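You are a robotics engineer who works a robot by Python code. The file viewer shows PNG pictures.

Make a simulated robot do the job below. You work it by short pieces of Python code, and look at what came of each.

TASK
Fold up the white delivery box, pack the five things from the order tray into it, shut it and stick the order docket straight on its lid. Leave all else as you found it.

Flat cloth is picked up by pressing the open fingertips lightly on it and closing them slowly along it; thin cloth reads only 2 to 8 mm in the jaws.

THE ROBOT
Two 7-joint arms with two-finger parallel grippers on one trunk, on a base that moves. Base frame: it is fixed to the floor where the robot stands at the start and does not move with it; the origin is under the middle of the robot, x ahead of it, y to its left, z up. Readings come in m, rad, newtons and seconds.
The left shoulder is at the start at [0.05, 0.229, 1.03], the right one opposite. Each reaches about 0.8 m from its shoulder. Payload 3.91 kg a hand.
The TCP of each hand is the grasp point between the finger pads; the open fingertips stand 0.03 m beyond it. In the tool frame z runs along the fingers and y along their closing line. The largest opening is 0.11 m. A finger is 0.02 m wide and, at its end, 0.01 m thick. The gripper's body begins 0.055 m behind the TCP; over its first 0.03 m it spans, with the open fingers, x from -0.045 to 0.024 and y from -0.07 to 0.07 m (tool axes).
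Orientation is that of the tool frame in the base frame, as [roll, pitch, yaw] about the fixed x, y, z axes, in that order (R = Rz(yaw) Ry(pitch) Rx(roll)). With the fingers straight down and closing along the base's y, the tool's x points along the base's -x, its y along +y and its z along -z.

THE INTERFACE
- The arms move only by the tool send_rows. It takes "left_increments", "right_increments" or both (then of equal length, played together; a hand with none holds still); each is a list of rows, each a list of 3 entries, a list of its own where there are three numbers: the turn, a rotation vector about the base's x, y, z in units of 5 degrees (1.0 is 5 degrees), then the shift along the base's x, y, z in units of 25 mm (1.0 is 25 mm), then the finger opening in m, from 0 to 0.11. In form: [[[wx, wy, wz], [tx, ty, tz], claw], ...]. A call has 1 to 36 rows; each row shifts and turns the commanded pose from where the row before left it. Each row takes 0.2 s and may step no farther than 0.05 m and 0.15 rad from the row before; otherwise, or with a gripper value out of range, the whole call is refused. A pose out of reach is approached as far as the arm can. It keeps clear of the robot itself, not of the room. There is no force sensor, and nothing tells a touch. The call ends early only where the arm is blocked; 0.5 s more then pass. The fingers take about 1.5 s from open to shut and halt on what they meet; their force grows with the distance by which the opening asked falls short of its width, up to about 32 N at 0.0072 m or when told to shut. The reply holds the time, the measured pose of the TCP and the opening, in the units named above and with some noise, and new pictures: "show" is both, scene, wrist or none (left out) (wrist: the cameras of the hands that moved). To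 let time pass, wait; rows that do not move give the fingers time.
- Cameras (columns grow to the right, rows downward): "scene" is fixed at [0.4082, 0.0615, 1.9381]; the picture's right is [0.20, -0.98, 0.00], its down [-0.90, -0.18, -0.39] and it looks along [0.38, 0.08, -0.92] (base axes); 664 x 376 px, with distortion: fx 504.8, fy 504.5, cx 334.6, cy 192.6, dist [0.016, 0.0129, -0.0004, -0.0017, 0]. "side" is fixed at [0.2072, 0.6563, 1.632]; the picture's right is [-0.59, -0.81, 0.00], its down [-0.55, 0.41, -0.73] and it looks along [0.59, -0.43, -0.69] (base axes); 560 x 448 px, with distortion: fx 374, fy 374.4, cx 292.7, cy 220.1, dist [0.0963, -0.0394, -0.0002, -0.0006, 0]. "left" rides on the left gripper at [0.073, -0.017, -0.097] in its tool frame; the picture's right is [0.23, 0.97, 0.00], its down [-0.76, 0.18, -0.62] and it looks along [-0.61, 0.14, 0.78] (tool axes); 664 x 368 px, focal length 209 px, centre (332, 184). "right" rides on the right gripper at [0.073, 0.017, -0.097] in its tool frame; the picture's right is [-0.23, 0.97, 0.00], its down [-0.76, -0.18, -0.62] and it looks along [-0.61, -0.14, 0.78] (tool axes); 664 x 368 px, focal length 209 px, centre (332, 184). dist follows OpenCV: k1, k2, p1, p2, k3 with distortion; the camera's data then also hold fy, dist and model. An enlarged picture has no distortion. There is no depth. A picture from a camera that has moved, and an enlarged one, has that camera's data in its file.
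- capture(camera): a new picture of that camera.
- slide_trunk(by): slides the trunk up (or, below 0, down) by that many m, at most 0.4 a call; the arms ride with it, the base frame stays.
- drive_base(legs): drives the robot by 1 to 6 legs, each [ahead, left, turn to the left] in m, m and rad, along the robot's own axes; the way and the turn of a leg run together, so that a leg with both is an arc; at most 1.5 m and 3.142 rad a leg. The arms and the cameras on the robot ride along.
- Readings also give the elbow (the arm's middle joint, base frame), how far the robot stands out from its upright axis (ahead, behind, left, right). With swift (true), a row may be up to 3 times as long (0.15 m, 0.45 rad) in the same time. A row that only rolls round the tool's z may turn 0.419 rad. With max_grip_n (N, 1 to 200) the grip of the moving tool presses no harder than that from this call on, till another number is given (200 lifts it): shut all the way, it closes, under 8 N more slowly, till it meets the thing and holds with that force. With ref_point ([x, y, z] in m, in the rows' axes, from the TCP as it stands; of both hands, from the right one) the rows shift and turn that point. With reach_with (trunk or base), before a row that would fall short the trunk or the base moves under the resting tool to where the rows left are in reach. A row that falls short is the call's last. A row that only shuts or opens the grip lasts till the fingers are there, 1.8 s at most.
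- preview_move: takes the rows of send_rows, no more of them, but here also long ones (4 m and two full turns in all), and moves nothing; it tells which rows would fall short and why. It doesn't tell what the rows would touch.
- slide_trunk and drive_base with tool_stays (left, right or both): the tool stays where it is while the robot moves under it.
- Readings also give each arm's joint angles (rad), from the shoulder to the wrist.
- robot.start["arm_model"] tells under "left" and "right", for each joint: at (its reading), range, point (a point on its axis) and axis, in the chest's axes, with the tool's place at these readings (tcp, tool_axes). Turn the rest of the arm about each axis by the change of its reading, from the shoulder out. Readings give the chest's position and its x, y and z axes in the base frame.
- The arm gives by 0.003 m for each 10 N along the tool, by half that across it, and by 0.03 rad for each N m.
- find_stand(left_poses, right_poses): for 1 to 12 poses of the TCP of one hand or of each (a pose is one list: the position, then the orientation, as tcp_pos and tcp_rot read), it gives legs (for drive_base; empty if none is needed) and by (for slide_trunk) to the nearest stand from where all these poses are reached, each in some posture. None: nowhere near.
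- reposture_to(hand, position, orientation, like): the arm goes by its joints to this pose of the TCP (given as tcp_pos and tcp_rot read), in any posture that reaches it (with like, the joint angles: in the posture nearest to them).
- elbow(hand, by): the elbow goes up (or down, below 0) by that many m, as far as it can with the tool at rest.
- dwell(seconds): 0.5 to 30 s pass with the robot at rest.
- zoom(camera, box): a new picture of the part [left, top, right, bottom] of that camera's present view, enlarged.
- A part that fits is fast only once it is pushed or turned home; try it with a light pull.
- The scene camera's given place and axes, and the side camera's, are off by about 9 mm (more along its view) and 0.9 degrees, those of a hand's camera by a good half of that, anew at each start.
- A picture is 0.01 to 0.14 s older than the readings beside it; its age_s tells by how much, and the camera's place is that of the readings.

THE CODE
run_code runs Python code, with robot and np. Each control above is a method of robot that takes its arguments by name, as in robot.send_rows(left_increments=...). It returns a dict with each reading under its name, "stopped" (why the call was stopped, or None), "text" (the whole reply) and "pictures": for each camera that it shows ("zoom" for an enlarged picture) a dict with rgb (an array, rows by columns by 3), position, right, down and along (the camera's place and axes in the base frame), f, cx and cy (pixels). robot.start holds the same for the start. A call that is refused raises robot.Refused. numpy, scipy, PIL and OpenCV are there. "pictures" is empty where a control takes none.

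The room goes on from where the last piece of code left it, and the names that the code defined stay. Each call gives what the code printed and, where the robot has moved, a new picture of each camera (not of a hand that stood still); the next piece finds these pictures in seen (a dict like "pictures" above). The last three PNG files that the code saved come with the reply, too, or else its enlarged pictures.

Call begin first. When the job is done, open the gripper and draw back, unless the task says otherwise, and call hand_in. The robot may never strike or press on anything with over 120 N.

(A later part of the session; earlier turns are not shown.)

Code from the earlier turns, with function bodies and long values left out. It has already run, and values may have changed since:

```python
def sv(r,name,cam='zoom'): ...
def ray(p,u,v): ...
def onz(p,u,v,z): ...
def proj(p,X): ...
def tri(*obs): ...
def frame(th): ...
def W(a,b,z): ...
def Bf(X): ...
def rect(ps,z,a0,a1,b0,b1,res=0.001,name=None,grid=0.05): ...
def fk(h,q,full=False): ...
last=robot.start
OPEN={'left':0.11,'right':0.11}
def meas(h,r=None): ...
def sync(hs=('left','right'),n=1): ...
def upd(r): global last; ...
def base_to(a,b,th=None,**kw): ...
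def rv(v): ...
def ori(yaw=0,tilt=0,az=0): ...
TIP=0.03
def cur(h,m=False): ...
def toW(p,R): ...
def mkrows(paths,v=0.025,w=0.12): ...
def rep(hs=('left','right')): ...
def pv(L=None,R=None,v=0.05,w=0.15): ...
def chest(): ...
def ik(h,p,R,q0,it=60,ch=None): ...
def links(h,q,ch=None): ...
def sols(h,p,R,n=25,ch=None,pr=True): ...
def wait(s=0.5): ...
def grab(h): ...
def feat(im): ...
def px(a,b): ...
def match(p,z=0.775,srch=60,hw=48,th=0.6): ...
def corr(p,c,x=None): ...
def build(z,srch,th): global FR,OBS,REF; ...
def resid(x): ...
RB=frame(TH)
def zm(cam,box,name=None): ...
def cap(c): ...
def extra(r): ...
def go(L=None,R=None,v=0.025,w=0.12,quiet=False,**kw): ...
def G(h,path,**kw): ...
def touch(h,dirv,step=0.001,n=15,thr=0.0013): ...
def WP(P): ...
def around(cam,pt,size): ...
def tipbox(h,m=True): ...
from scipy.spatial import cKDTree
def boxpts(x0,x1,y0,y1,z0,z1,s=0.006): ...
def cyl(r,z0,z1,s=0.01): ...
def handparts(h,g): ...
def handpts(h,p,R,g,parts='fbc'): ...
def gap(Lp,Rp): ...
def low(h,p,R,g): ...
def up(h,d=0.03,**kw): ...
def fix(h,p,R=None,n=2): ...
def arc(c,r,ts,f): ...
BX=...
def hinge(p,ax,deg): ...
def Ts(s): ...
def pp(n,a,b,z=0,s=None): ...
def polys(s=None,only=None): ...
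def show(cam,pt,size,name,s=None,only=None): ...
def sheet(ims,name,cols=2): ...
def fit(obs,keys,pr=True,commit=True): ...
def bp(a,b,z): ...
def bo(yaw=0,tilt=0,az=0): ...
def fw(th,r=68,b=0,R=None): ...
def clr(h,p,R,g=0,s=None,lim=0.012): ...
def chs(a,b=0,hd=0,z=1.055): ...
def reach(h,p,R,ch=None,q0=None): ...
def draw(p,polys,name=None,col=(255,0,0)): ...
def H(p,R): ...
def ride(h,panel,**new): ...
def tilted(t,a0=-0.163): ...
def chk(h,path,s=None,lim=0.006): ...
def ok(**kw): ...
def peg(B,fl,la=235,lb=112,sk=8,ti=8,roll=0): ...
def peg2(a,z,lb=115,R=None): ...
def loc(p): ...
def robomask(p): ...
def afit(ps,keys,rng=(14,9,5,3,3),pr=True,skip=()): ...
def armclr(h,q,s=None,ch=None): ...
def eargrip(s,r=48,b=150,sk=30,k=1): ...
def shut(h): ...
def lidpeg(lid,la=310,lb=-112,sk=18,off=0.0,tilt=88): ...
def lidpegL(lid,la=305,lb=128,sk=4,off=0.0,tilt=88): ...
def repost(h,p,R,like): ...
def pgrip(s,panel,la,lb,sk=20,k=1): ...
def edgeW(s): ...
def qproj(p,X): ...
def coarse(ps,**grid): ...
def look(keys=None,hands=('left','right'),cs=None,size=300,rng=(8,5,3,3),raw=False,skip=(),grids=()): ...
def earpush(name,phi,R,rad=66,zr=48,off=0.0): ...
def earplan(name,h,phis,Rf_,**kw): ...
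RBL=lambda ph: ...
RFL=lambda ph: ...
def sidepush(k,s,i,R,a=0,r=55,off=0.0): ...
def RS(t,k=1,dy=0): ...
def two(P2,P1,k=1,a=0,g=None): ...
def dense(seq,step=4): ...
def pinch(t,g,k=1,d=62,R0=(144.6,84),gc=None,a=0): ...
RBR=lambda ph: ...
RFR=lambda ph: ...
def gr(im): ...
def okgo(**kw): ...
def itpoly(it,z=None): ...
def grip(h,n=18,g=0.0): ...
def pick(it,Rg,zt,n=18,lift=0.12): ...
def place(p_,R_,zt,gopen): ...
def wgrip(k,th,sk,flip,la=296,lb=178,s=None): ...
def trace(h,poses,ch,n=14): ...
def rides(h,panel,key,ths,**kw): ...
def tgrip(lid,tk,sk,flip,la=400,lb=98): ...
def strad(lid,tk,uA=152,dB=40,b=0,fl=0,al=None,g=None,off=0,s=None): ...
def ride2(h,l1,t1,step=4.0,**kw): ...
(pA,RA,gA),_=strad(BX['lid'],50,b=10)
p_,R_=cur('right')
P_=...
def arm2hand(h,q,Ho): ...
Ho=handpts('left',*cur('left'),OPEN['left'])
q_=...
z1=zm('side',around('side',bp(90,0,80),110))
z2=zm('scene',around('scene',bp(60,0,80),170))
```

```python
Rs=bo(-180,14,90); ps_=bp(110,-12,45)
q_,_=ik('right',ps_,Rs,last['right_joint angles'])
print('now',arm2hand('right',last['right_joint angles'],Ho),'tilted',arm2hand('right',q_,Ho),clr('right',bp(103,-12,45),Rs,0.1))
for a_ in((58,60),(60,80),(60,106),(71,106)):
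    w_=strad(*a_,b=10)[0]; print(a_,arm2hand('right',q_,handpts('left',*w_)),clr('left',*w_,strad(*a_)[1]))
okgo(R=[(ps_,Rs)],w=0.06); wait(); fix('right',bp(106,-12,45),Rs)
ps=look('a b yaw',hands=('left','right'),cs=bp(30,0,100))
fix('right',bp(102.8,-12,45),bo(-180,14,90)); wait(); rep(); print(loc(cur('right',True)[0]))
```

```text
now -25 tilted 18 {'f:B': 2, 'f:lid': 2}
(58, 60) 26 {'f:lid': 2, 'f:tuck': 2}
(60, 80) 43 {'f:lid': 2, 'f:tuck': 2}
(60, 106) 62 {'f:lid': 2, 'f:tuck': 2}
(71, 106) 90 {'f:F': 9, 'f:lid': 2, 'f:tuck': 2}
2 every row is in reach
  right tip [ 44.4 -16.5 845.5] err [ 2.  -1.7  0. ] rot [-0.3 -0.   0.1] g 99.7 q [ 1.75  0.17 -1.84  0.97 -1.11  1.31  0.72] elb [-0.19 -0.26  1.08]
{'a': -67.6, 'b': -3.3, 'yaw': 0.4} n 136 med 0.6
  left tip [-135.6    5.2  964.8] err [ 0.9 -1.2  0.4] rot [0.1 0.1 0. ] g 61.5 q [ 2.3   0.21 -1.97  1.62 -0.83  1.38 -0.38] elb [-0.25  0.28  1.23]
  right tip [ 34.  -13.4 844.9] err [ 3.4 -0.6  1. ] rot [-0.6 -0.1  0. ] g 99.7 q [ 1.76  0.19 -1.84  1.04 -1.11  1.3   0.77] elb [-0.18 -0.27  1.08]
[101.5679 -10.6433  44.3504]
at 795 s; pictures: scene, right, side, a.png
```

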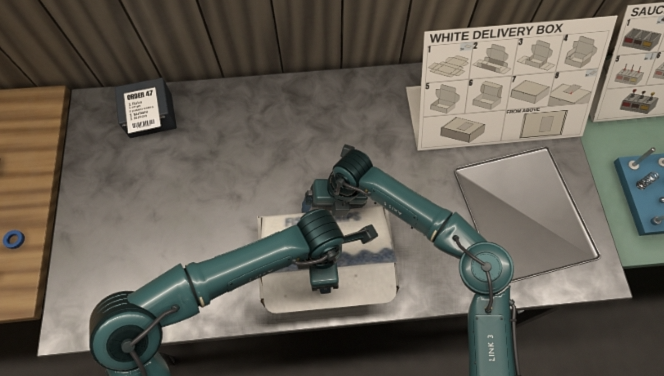

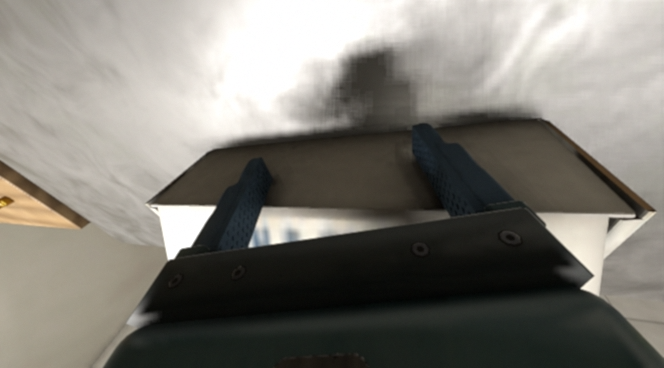

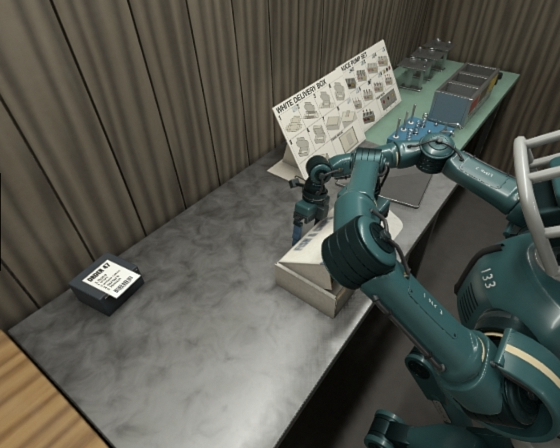

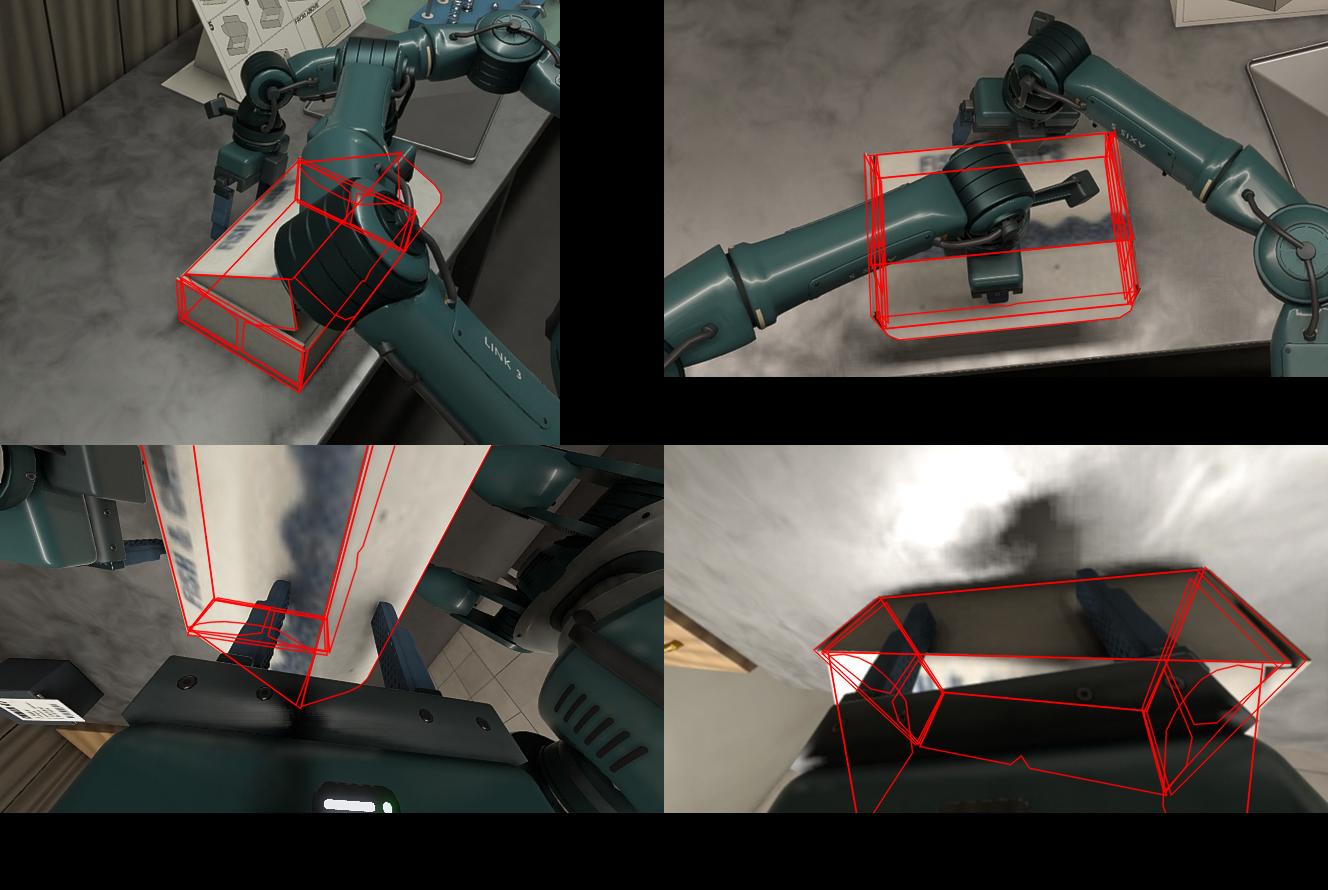

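```python
def stradpath(sts,**kw):
    "quantised opening, finger on the lid exact"
    P_=[]; g_=OPEN['left']
    for l_,t_ in sts:
        ge=strad(l_,t_,b=10,**kw)[0][2]
        if abs(ge-g_)>=0.0018: g_=g_+np.sign(ge-g_)*max(0.0032,abs(ge-g_))
        P_.append(strad(l_,t_,b=10,g=g_,**kw)[0])
    return P_
P_=stradpath([(57.5+0.5*i/10,50+4*i) for i in range(1,11)]); print([round(w_[2]*1000,1) for w_ in P_])
okgo(L=P_); wait(); rep()
BX['tuck']=88
ps=look('a b yaw lid tuck',hands=('left','right'),cs=bp(0,0,100),grids=[dict(tuck=np.arange(70,100,3))])
```

```text
[np.float64(62.0), np.float64(58.8), np.float64(58.8), np.float64(58.8), np.float64(55.6), np.float64(55.6), np.float64(55.6), np.float64(52.4), np.float64(52.4), np.float64(49.2)]
10 every row is in reach
  left tip [-132.     5.9  955.7] err [-2.7 -0.3  2.1] rot [-0.2  0.5 -0.1] g 49.7 q [ 2.5   0.2  -2.05  1.96 -1.2   1.07 -0.01] elb [-0.29  0.27  1.27]
  left tip [-131.8    6.   955.6] err [-2.5 -0.3  2. ] rot [-0.2  0.5 -0.1] g 49.7 q [ 2.49  0.2  -2.05  1.96 -1.2   1.07 -0.01] elb [-0.29  0.27  1.27]
  right tip [ 34.1 -13.  845. ] err [ 3.5 -0.2  1.2] rot [-0.  -0.2  0.1] g 99.7 q [ 1.76  0.19 -1.84  1.04 -1.11  1.29  0.76] elb [-0.19 -0.27  1.09]
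coarse [(80.4, [85.0]), (74.9, [82.0])]
{'a': -69.0, 'b': -3.7, 'yaw': -0.2, 'lid': 58.2, 'tuck': 87.5} n 159 med 0.5
at 798 s; pictures: scene, left, side, a.png
```

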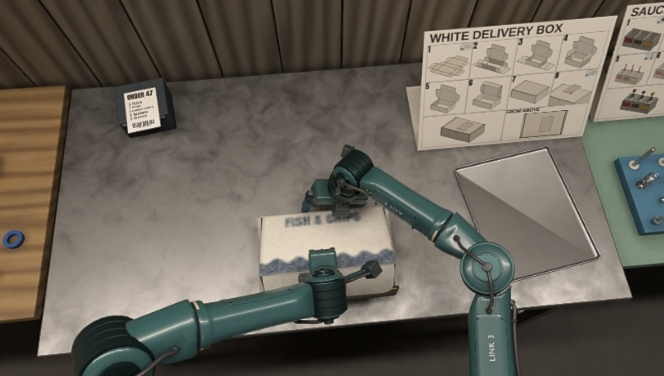

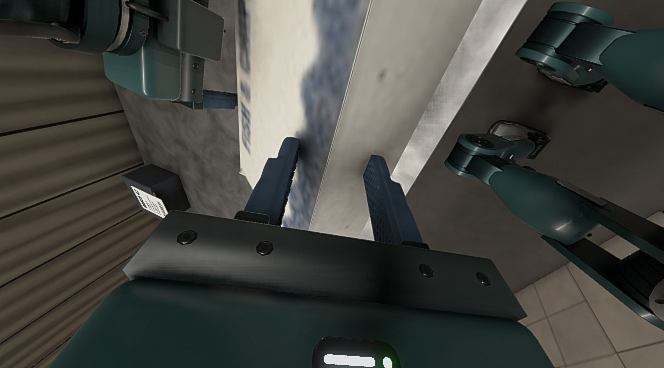

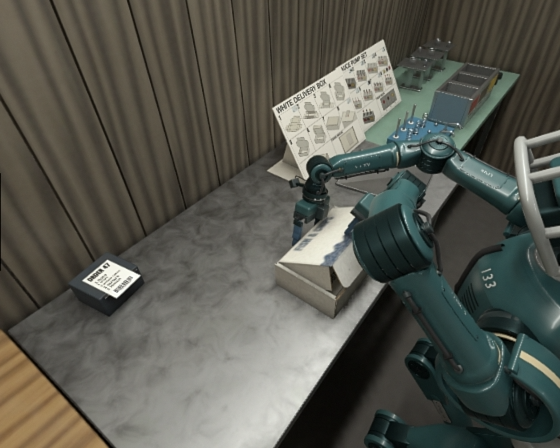

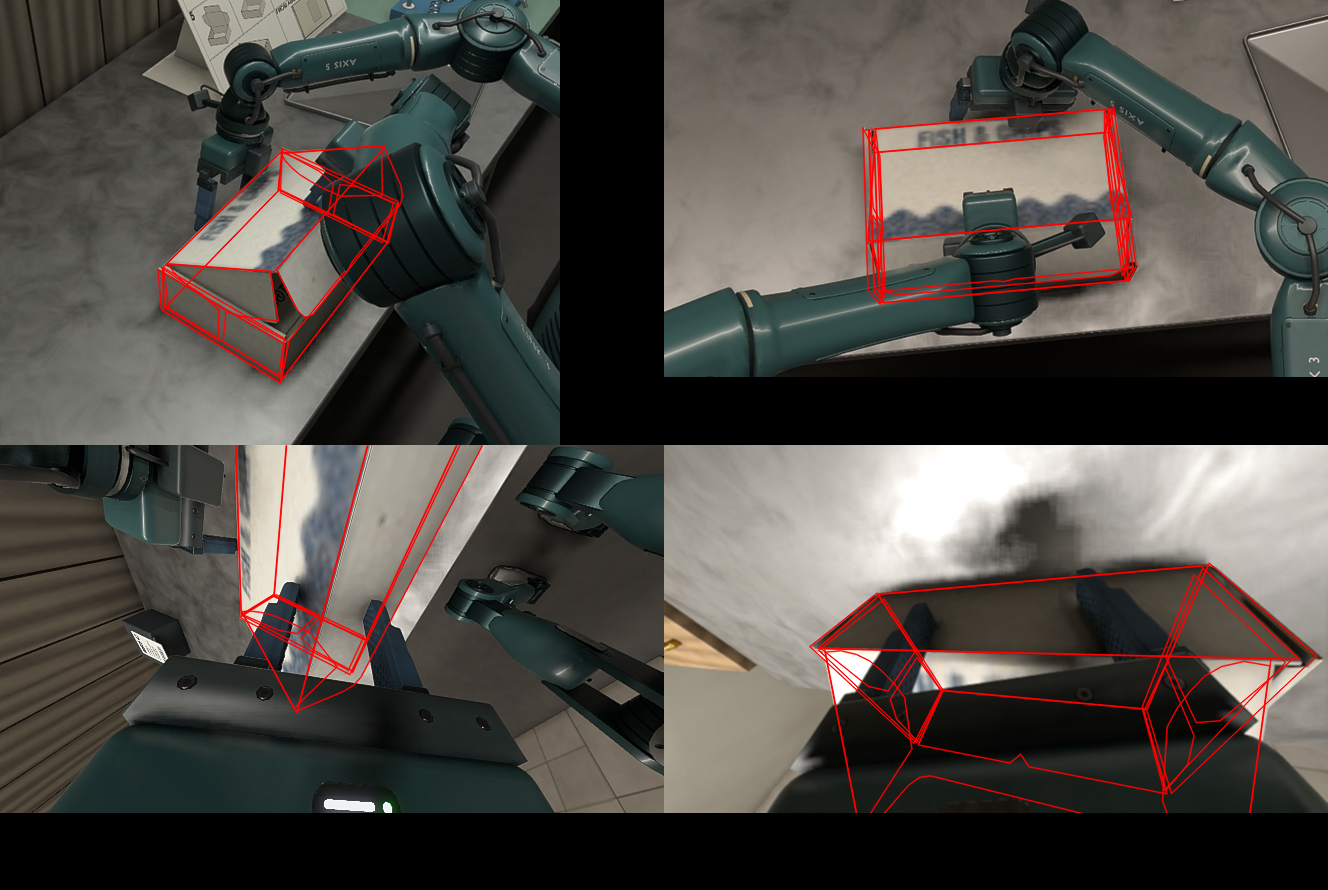

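```python
S0=dict(BX,a=-0.0676,b=-0.0033,yaw=0.4)
P_=stradpath([(58+3.5*i/6,90+17*i/6) for i in range(1,7)],s=S0); print([round(w_[2]*1000,1) for w_ in P_])
okgo(L=P_); wait(); rep()
BX['tuck']=104; BX['lid']=61.5
ps=look('a b yaw lid tuck',hands=('left','right'),cs=bp(0,0,100))
z1=zm('side',around('side',bp(-80,110,100),70)); z2=zm('left',[300,0,560,144])
print('tip',loc(pp('tuck',429,100,-1.25)),'wall top',loc(pp('F',-174,100,1.25)))
sheet([z1['rgb'],z2['rgb'],draw(z1,polys(only=['F','tuck'])),draw(z2,polys(only=['F','tuck']))],'b.png')
```

```text
[np.float64(49.2), np.float64(49.2), np.float64(46.0), np.float64(46.0), np.float64(46.0), np.float64(42.8)]
6 every row is in reach
  left tip [-130.     6.8  942.4] err [-2.1  0.5  0.3] rot [-0.1  0.4 -0. ] g 43.5 q [ 2.6   0.09 -2.13  2.15 -1.53  0.96  0.39] elb [-0.32  0.24  1.3 ]
  left tip [-130.     6.8  942.6] err [-2.1  0.6  0.5] rot [-0.1  0.4  0. ] g 43.5 q [ 2.6   0.09 -2.12  2.15 -1.53  0.96  0.39] elb [-0.32  0.24  1.3 ]
  right tip [ 34.4 -13.2 845.2] err [ 3.7 -0.4  1.3] rot [-0.1 -0.2  0. ] g 99.7 q [ 1.76  0.19 -1.84  1.04 -1.11  1.29  0.76] elb [-0.19 -0.27  1.09]
{'a': -68.5, 'b': -3.5, 'yaw': -0.1, 'lid': 62.2, 'tuck': 105.1} n 230 med 0.3
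tip [-86.6257 100.      89.7833] wall top [-93.2979 100.      84.1776]
at 800 s; pictures: scene, left, side, a.png, b.png
```

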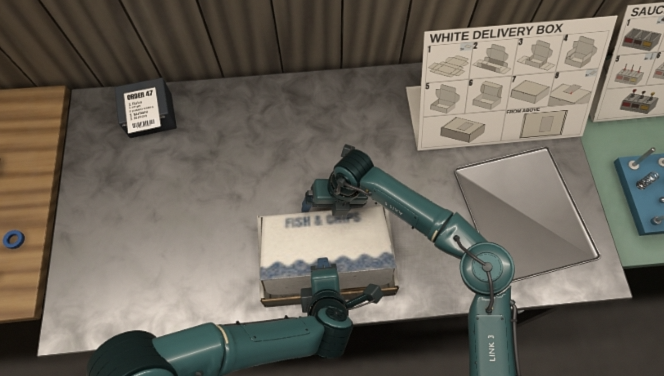

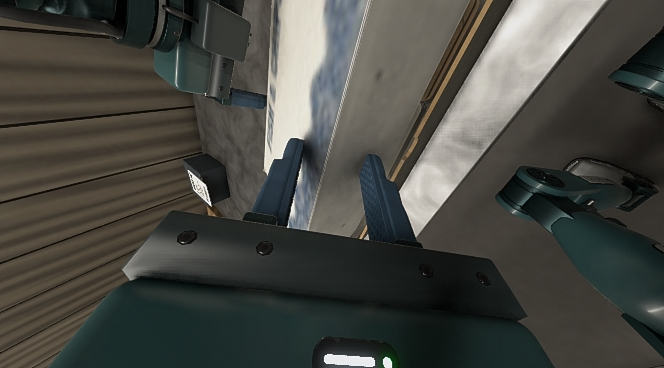

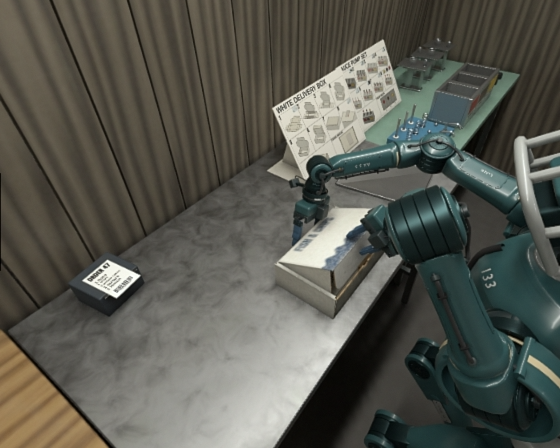

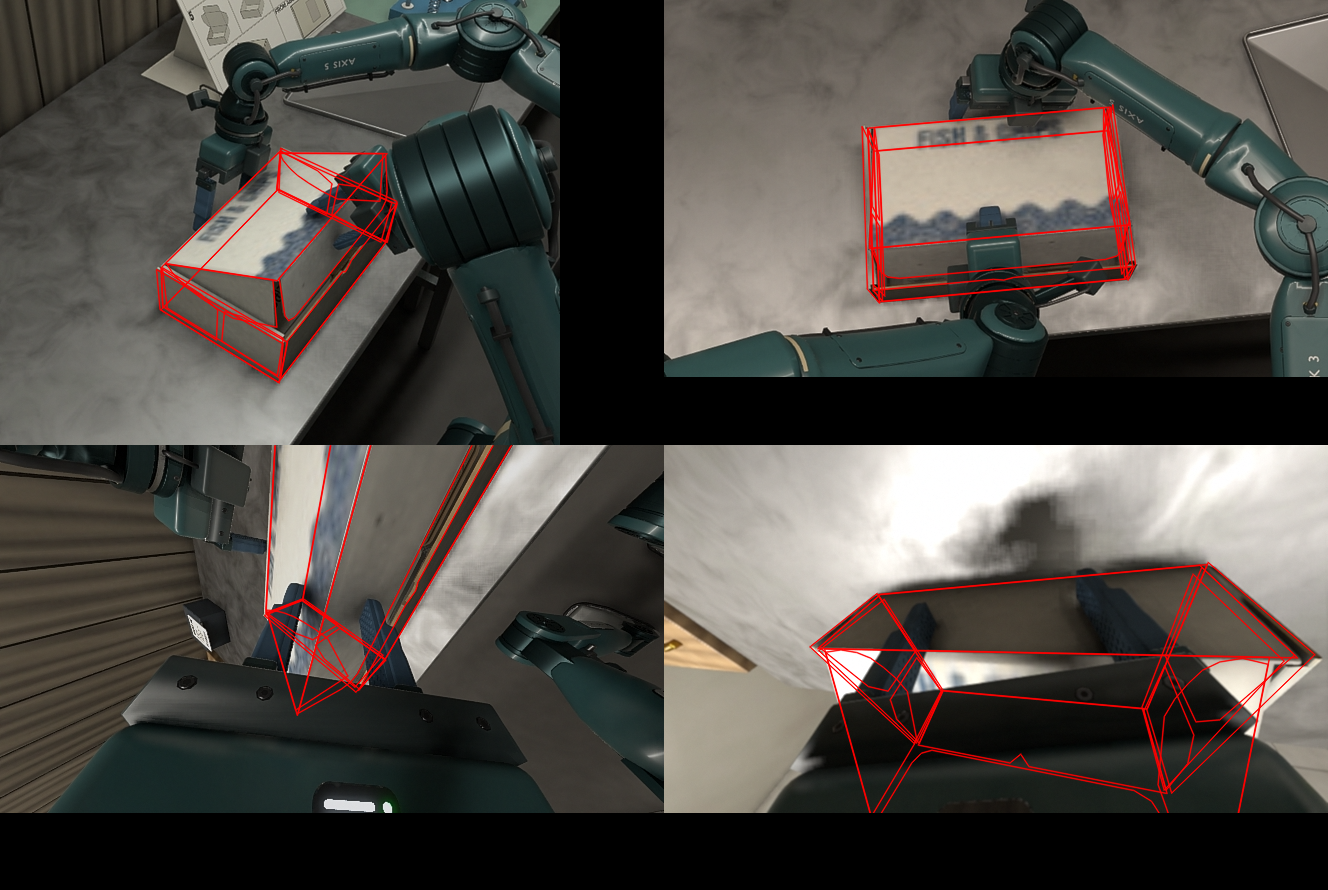

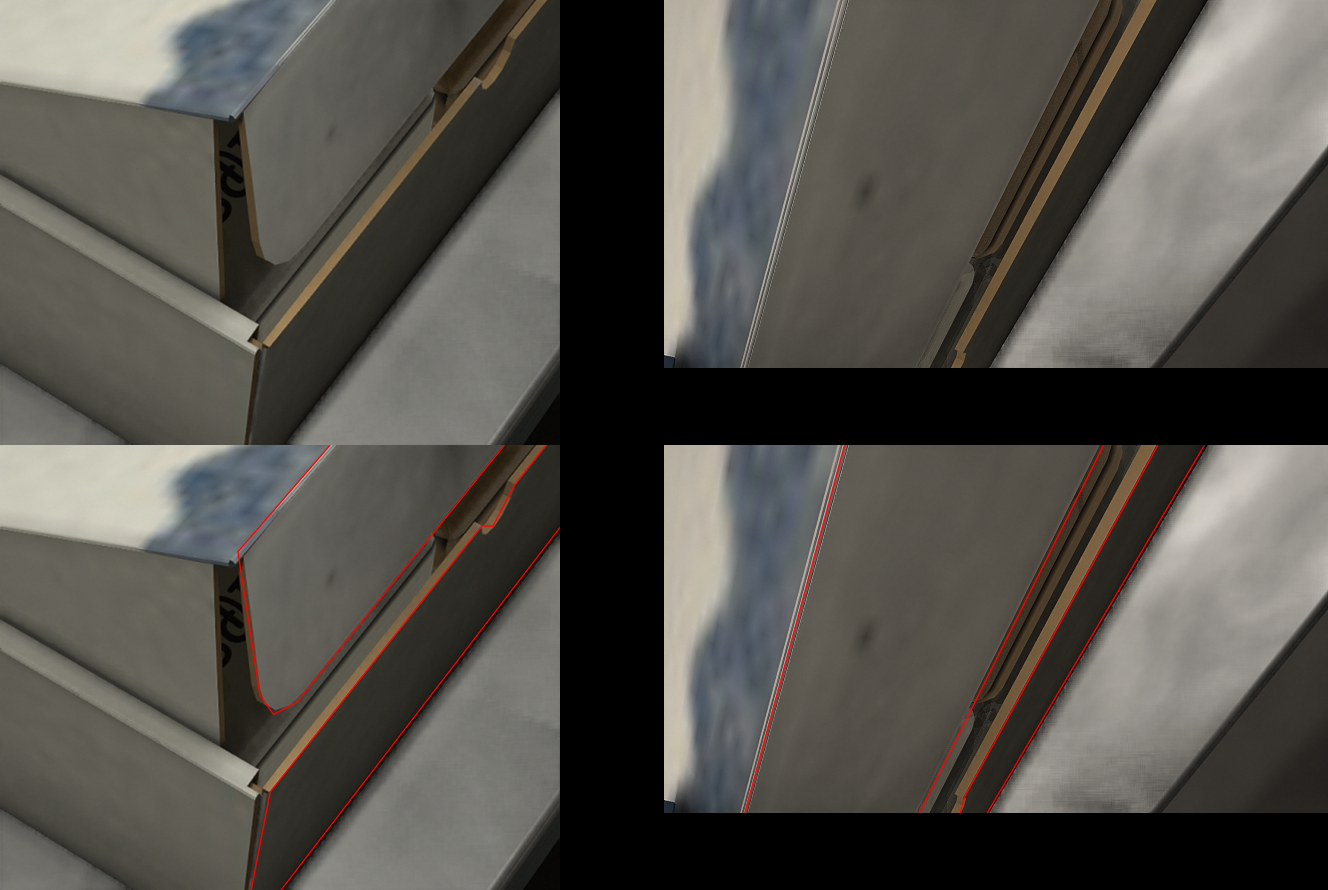

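```python
g_=OPEN['left']
P_=[strad(l_,107,b=10,g=g_,s=S0)[0] for l_ in np.arange(62.5,70.1,1.25)]
okgo(L=P_); wait(); rep()
BX['lid']=70.5
ps=look('a b yaw lid tuck',hands=('left','right'),cs=bp(0,0,100))
z1=zm('side',around('side',bp(-80,110,100),70)); z2=zm('left',[300,0,560,144])
print('tip',loc(pp('tuck',429,100,-1.25)),'wall top',loc(pp('F',-174,100,1.25)))
sheet([z1['rgb'],z2['rgb']],'b.png')
```

```text
7 every row is in reach
  left tip [-137.4    5.5  922. ] err [-2.5 -0.7  2.8] rot [-0.3  0.5 -0.2] g 43.4 q [ 2.61 -0.03 -2.16  2.26 -1.8   0.99  0.74] elb [-0.32  0.2   1.29]
  left tip [-137.4    5.6  922. ] err [-2.5 -0.7  2.8] rot [-0.4  0.5 -0.1] g 43.3 q [ 2.61 -0.03 -2.16  2.26 -1.8   0.99  0.74] elb [-0.32  0.2   1.29]
  right tip [ 34.5 -13.2 845.2] err [ 3.8 -0.4  1.3] rot [-0.1 -0.2  0. ] g 99.7 q [ 1.76  0.19 -1.84  1.04 -1.11  1.29  0.76] elb [-0.19 -0.27  1.09]
{'a': -68.9, 'b': -3.7, 'yaw': -0.3, 'lid': 64.7, 'tuck': 101.0} n 212 med 0.4
tip [-92.0439 100.      83.1832] wall top [-93.2979 100.      84.1776]
at 803 s; pictures: scene, left, side, a.png, b.png
```

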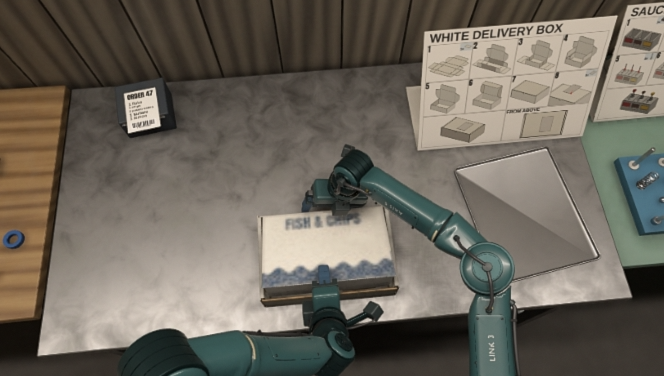

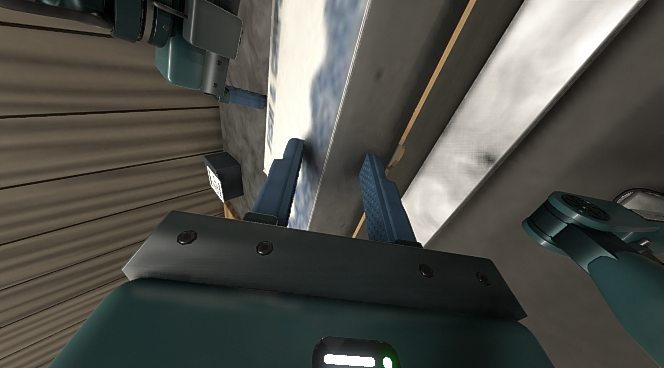

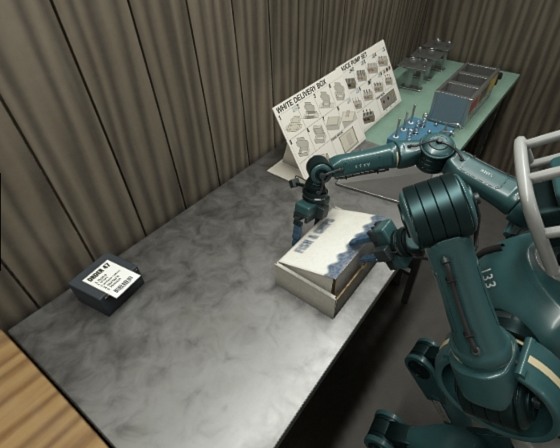

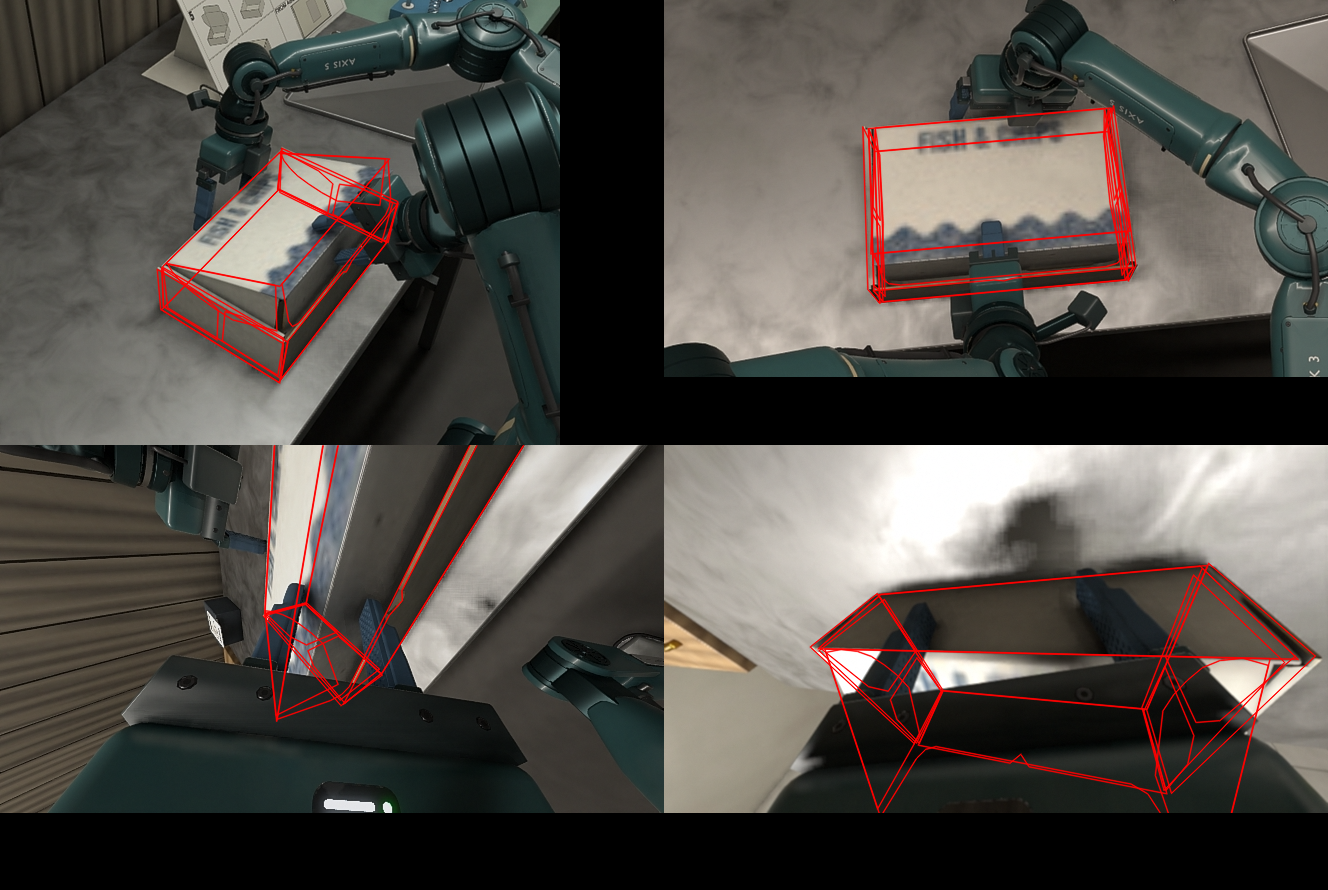

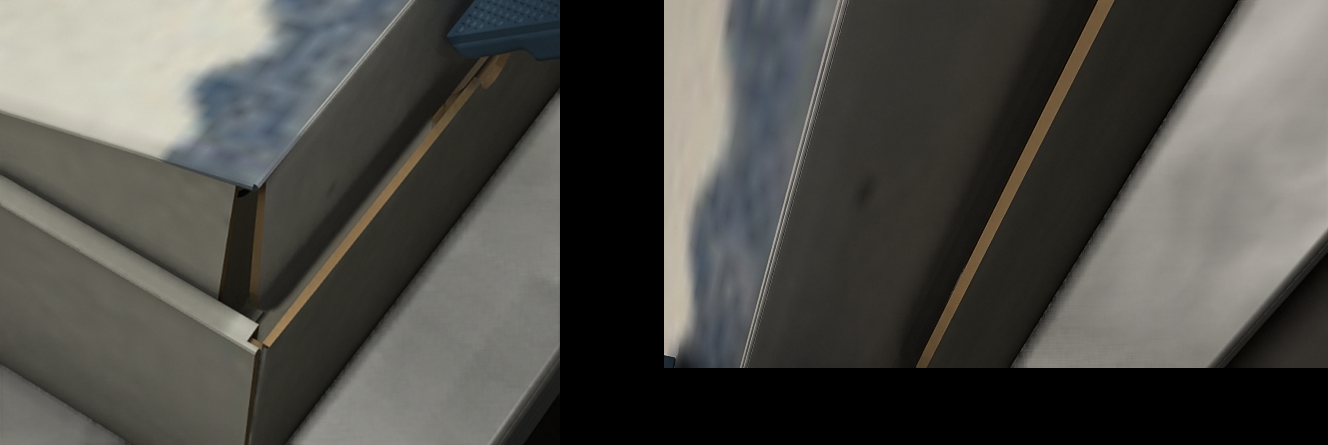

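```python
BX.update(a=-0.0685,b=-0.0035,yaw=0,lid=70.3,tuck=104)
A_=pp('lid',325,10,-1.25,dict(S0,lid=70)); B_=pp('tuck',392,10,-1.25,dict(S0,lid=70,tuck=107)); d_=Ts(dict(S0,lid=70))['lid'][:3,:3].T@(B_-A_); al0=np.degrees(np.arctan2(d_[2],d_[0])); print(al0)
P_=[strad(70+2.5*i/8,107,b=10,g=g_,s=S0,al=al0+(40-al0)*i/8)[0] for i in range(1,9)]
print(arm2hand('right',last['right_joint angles'],handpts('left',*P_[-1])))
okgo(L=P_); wait(); rep()
P_=[(cur('right')[0]+[0.012,0,0],),(bp(120,-50,125),),(bp(110,-200,150),bo(-180,25,90),0.05),((-0.05,-0.26,0.99),bo(-180,45,90))]
Ho=handpts('left',*cur('left'),OPEN['left']); q_=last['right_joint angles']; ds=[]
for P,Rw,_g in mkrows({'right':P_},0.04,0.2)[1]['right']:
    q_,e_=ik('right',Bf(P+TIP*Rw[:,2]),RB.T@Rw,q_); ds.append(arm2hand('right',q_,Ho))
print(ds); chk('right',P_)
if min(ds)>10: okgo(R=P_); wait()
BX['lid']=72.5; BX['tuck']=99
ps=look('lid',hands=('left','right'),cs=bp(0,0,100),raw=True)
```

```text
67.51620711628134
57
8 every row is in reach
  left tip [-142.3    5.3  921.9] err [ 0.2 -0.8  1.4] rot [ 0.1  0.3 -0.2] g 43.3 q [ 2.46  0.17 -2.08  2.03 -1.26  1.01  0.08] elb [-0.29  0.26  1.27]
  left tip [-142.4    5.3  921.8] err [ 0.1 -0.8  1.3] rot [ 0.1  0.3 -0.2] g 43.3 q [ 2.46  0.17 -2.08  2.03 -1.26  1.01  0.08] elb [-0.29  0.26  1.27]
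  right tip [ 34.3 -13.1 844.8] err [ 3.6 -0.3  0.9] rot [-0.1 -0.1  0. ] g 99.7 q [ 1.76  0.19 -1.84  1.04 -1.11  1.3   0.77] elb [-0.19 -0.27  1.09]
[55, 67, 78, 88, 121, 152, 182, 207, 230, 245, 252]
  chk 20 []
10 every row is in reach
  right tip [ -48.9 -260.7  990.6] err [ 1.1 -0.7  0.6] rot [-0.2 -0.2 -0.2] g 49.5 q [ 1.83  1.07 -1.58  1.4  -0.76  1.51  0.4 ] elb [-0.33 -0.49  1.08]
{'lid': 70.4} n 223 med 0.6
at 809 s; pictures: scene, right, left, side, a.png
```

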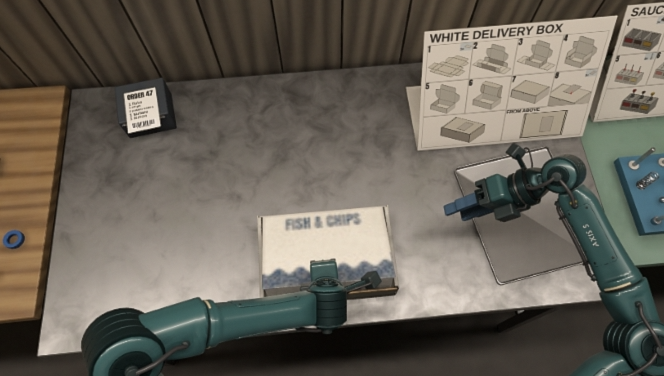

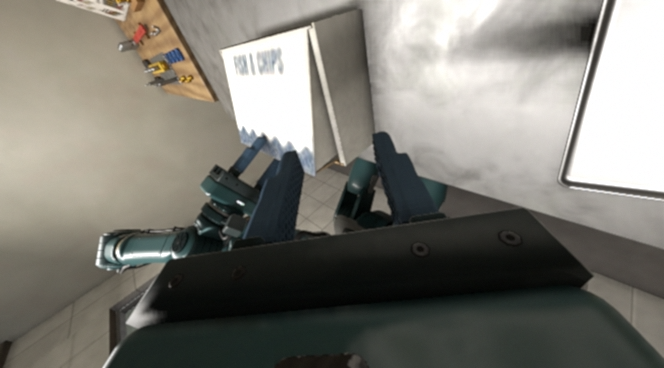

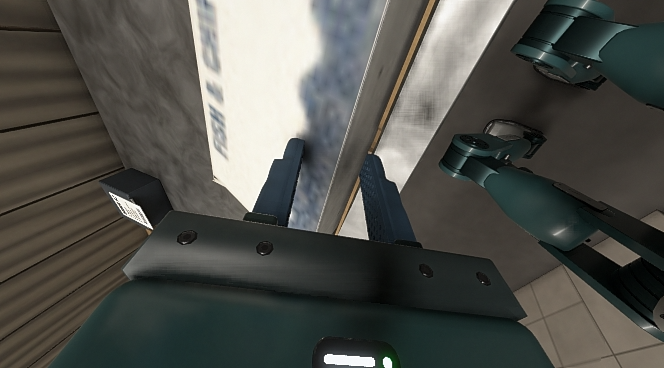

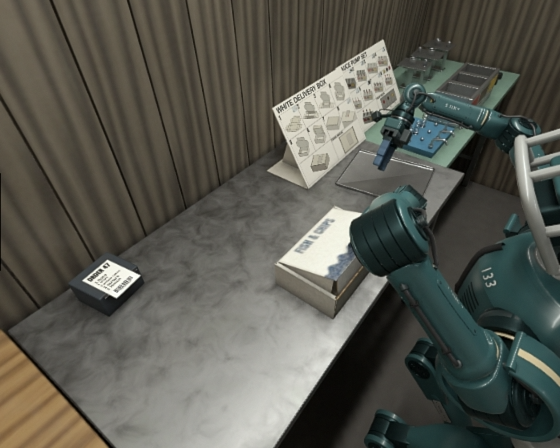

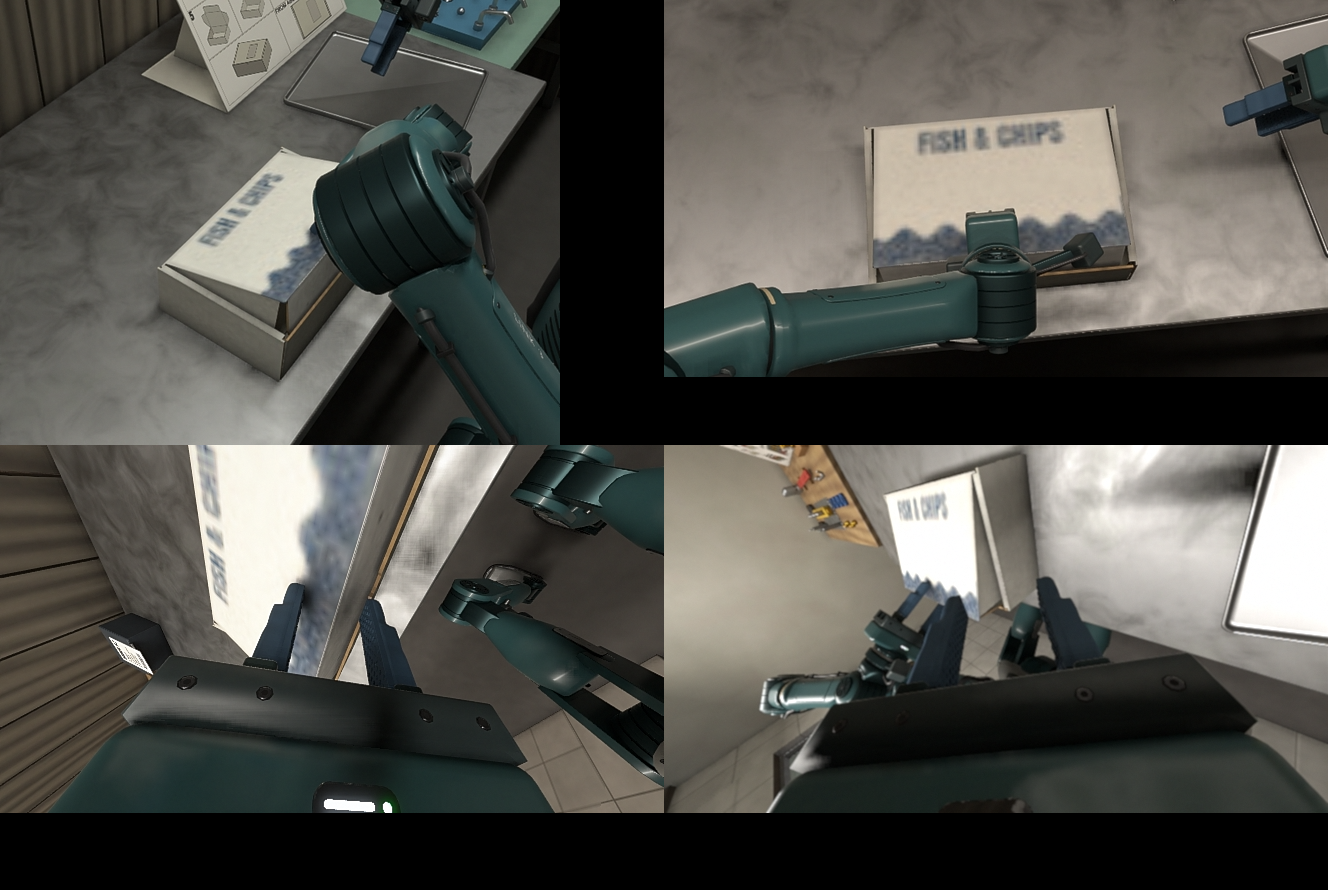

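```python
P_=[strad(72.5+3.5*i/6,100,b=10,g=g_,s=S0,al=40+(14-40)*i/6)[0] for i in range(1,7)]+[strad(l_,100,b=10,g=g_,s=S0,al=90-l_)[0] for l_ in np.arange(77,83.1,1)]
okgo(L=P_); wait(); rep(['left'])
BX['lid']=82; BX['tuck']=92
ps=look('lid',hands=('left','right'),cs=bp(0,0,100),raw=True)
```

```text
13 every row is in reach
  left tip [-149.7    7.   901.8] err [0.3 0.9 0.4] rot [-0.2  0.1 -0.1] g 43.0 q [ 2.26  0.21 -2.03  1.78 -0.94  1.21 -0.27] elb [-0.25  0.27  1.22]
  left tip [-149.7    7.   901.8] err [0.3 0.9 0.4] rot [-0.2  0.1 -0.1] g 43.0 q [ 2.26  0.21 -2.03  1.78 -0.94  1.21 -0.27] elb [-0.25  0.28  1.22]
{'lid': 81.9} n 183 med 0.6
at 813 s; pictures: scene, left, side, a.png
```

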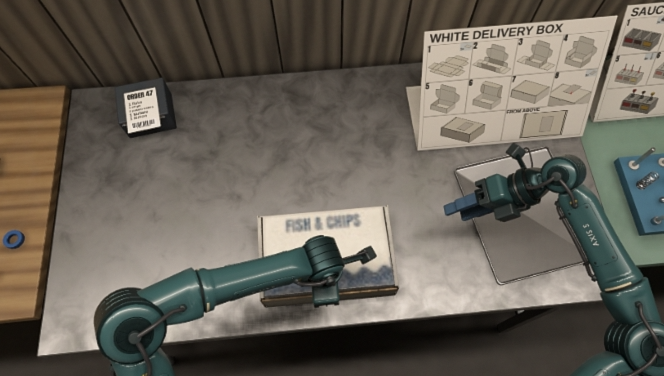

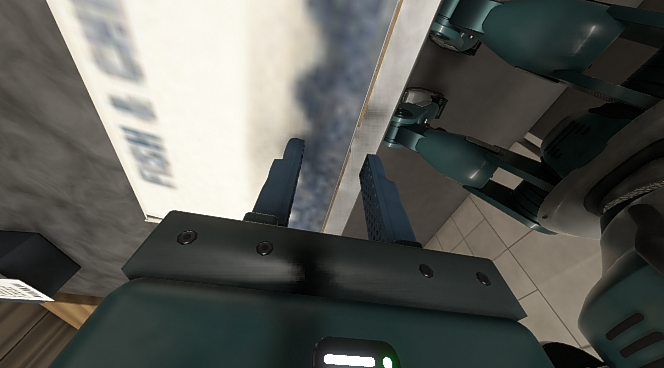

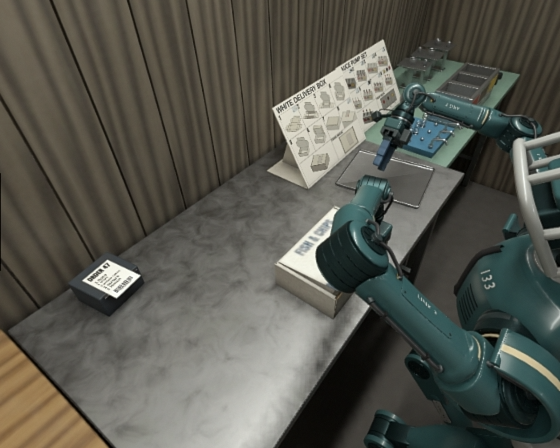

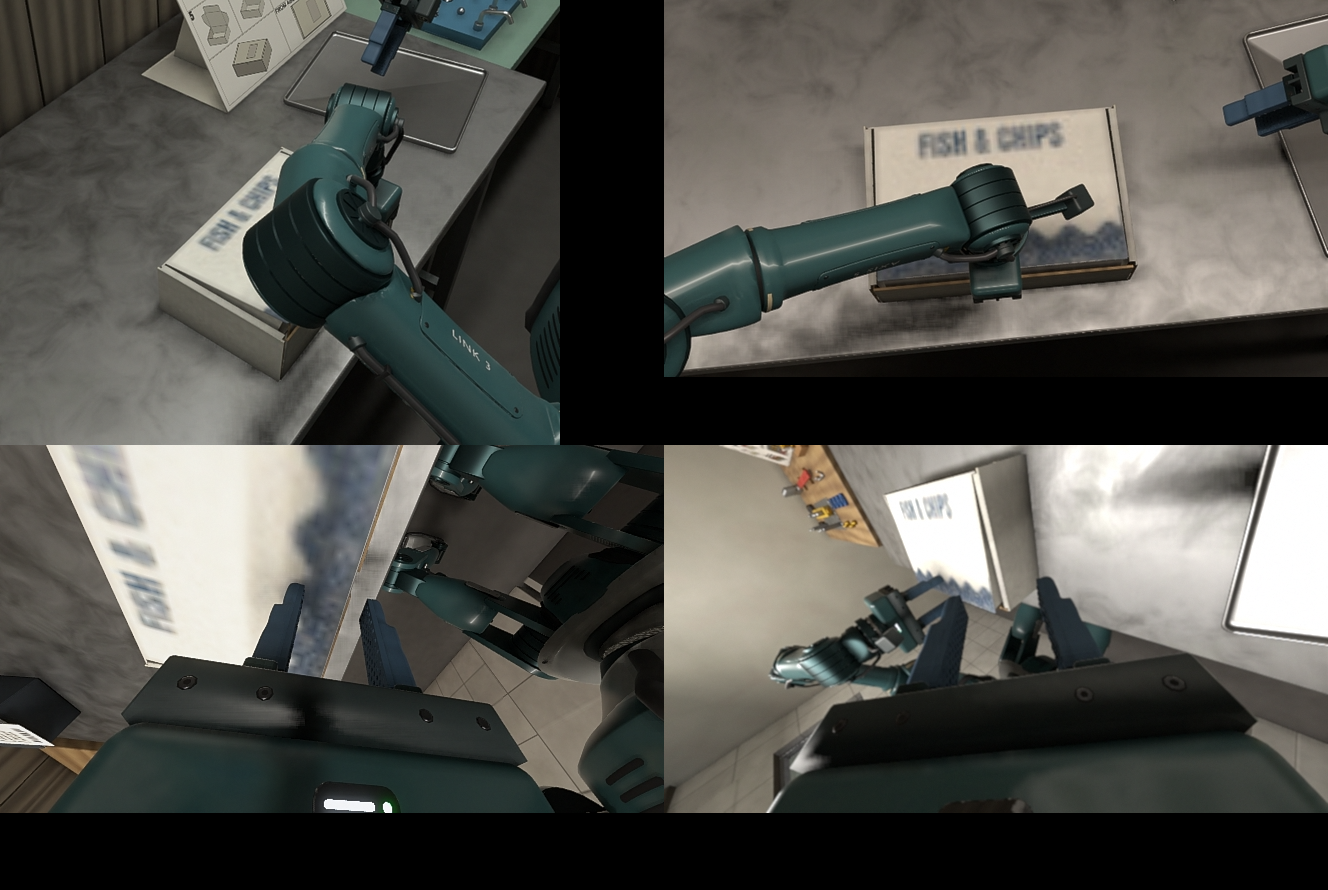

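```python
P_=[strad(l_,100,b=10,g=g_,s=S0,al=90-l_)[0] for l_ in np.arange(84,89.1,1)]
okgo(L=P_); wait(); rep(['left'])
touch('left',(0,0,-1),n=7,thr=0.0018); wait(); rep(['left'])
BX['lid']=90; BX['tuck']=89
ps=look('lid',hands=('left','right'),cs=bp(0,0,100),raw=True)
```

```text
6 every row is in reach
  left tip [-150.7    5.7  885.8] err [ 0.3 -0.5  0.3] rot [-0.2  0.1 -0.1] g 42.8 q [ 2.23  0.2  -2.05  1.8  -0.97  1.17 -0.25] elb [-0.24  0.28  1.21]
  left tip [-150.7    5.7  885.7] err [ 0.3 -0.5  0.2] rot [-0.2  0.1 -0.1] g 43.1 q [ 2.23  0.2  -2.05  1.8  -0.97  1.17 -0.25] elb [-0.24  0.28  1.21]
left [(884.6, -0.1), (884.3, 0.6), (883.7, 1.0), (883.2, 1.5), (881.8, 1.1), (881.5, 1.8)]
  left tip [-151.     5.7  881.5] err [ 0.1 -0.5  2. ] rot [-0.2  0.  -0.1] g 42.9 q [ 2.23  0.2  -2.07  1.81 -0.98  1.14 -0.24] elb [-0.24  0.27  1.21]
{'lid': 80.2} n 181 med 1.0
at 819 s; pictures: scene, left, side, a.png
```

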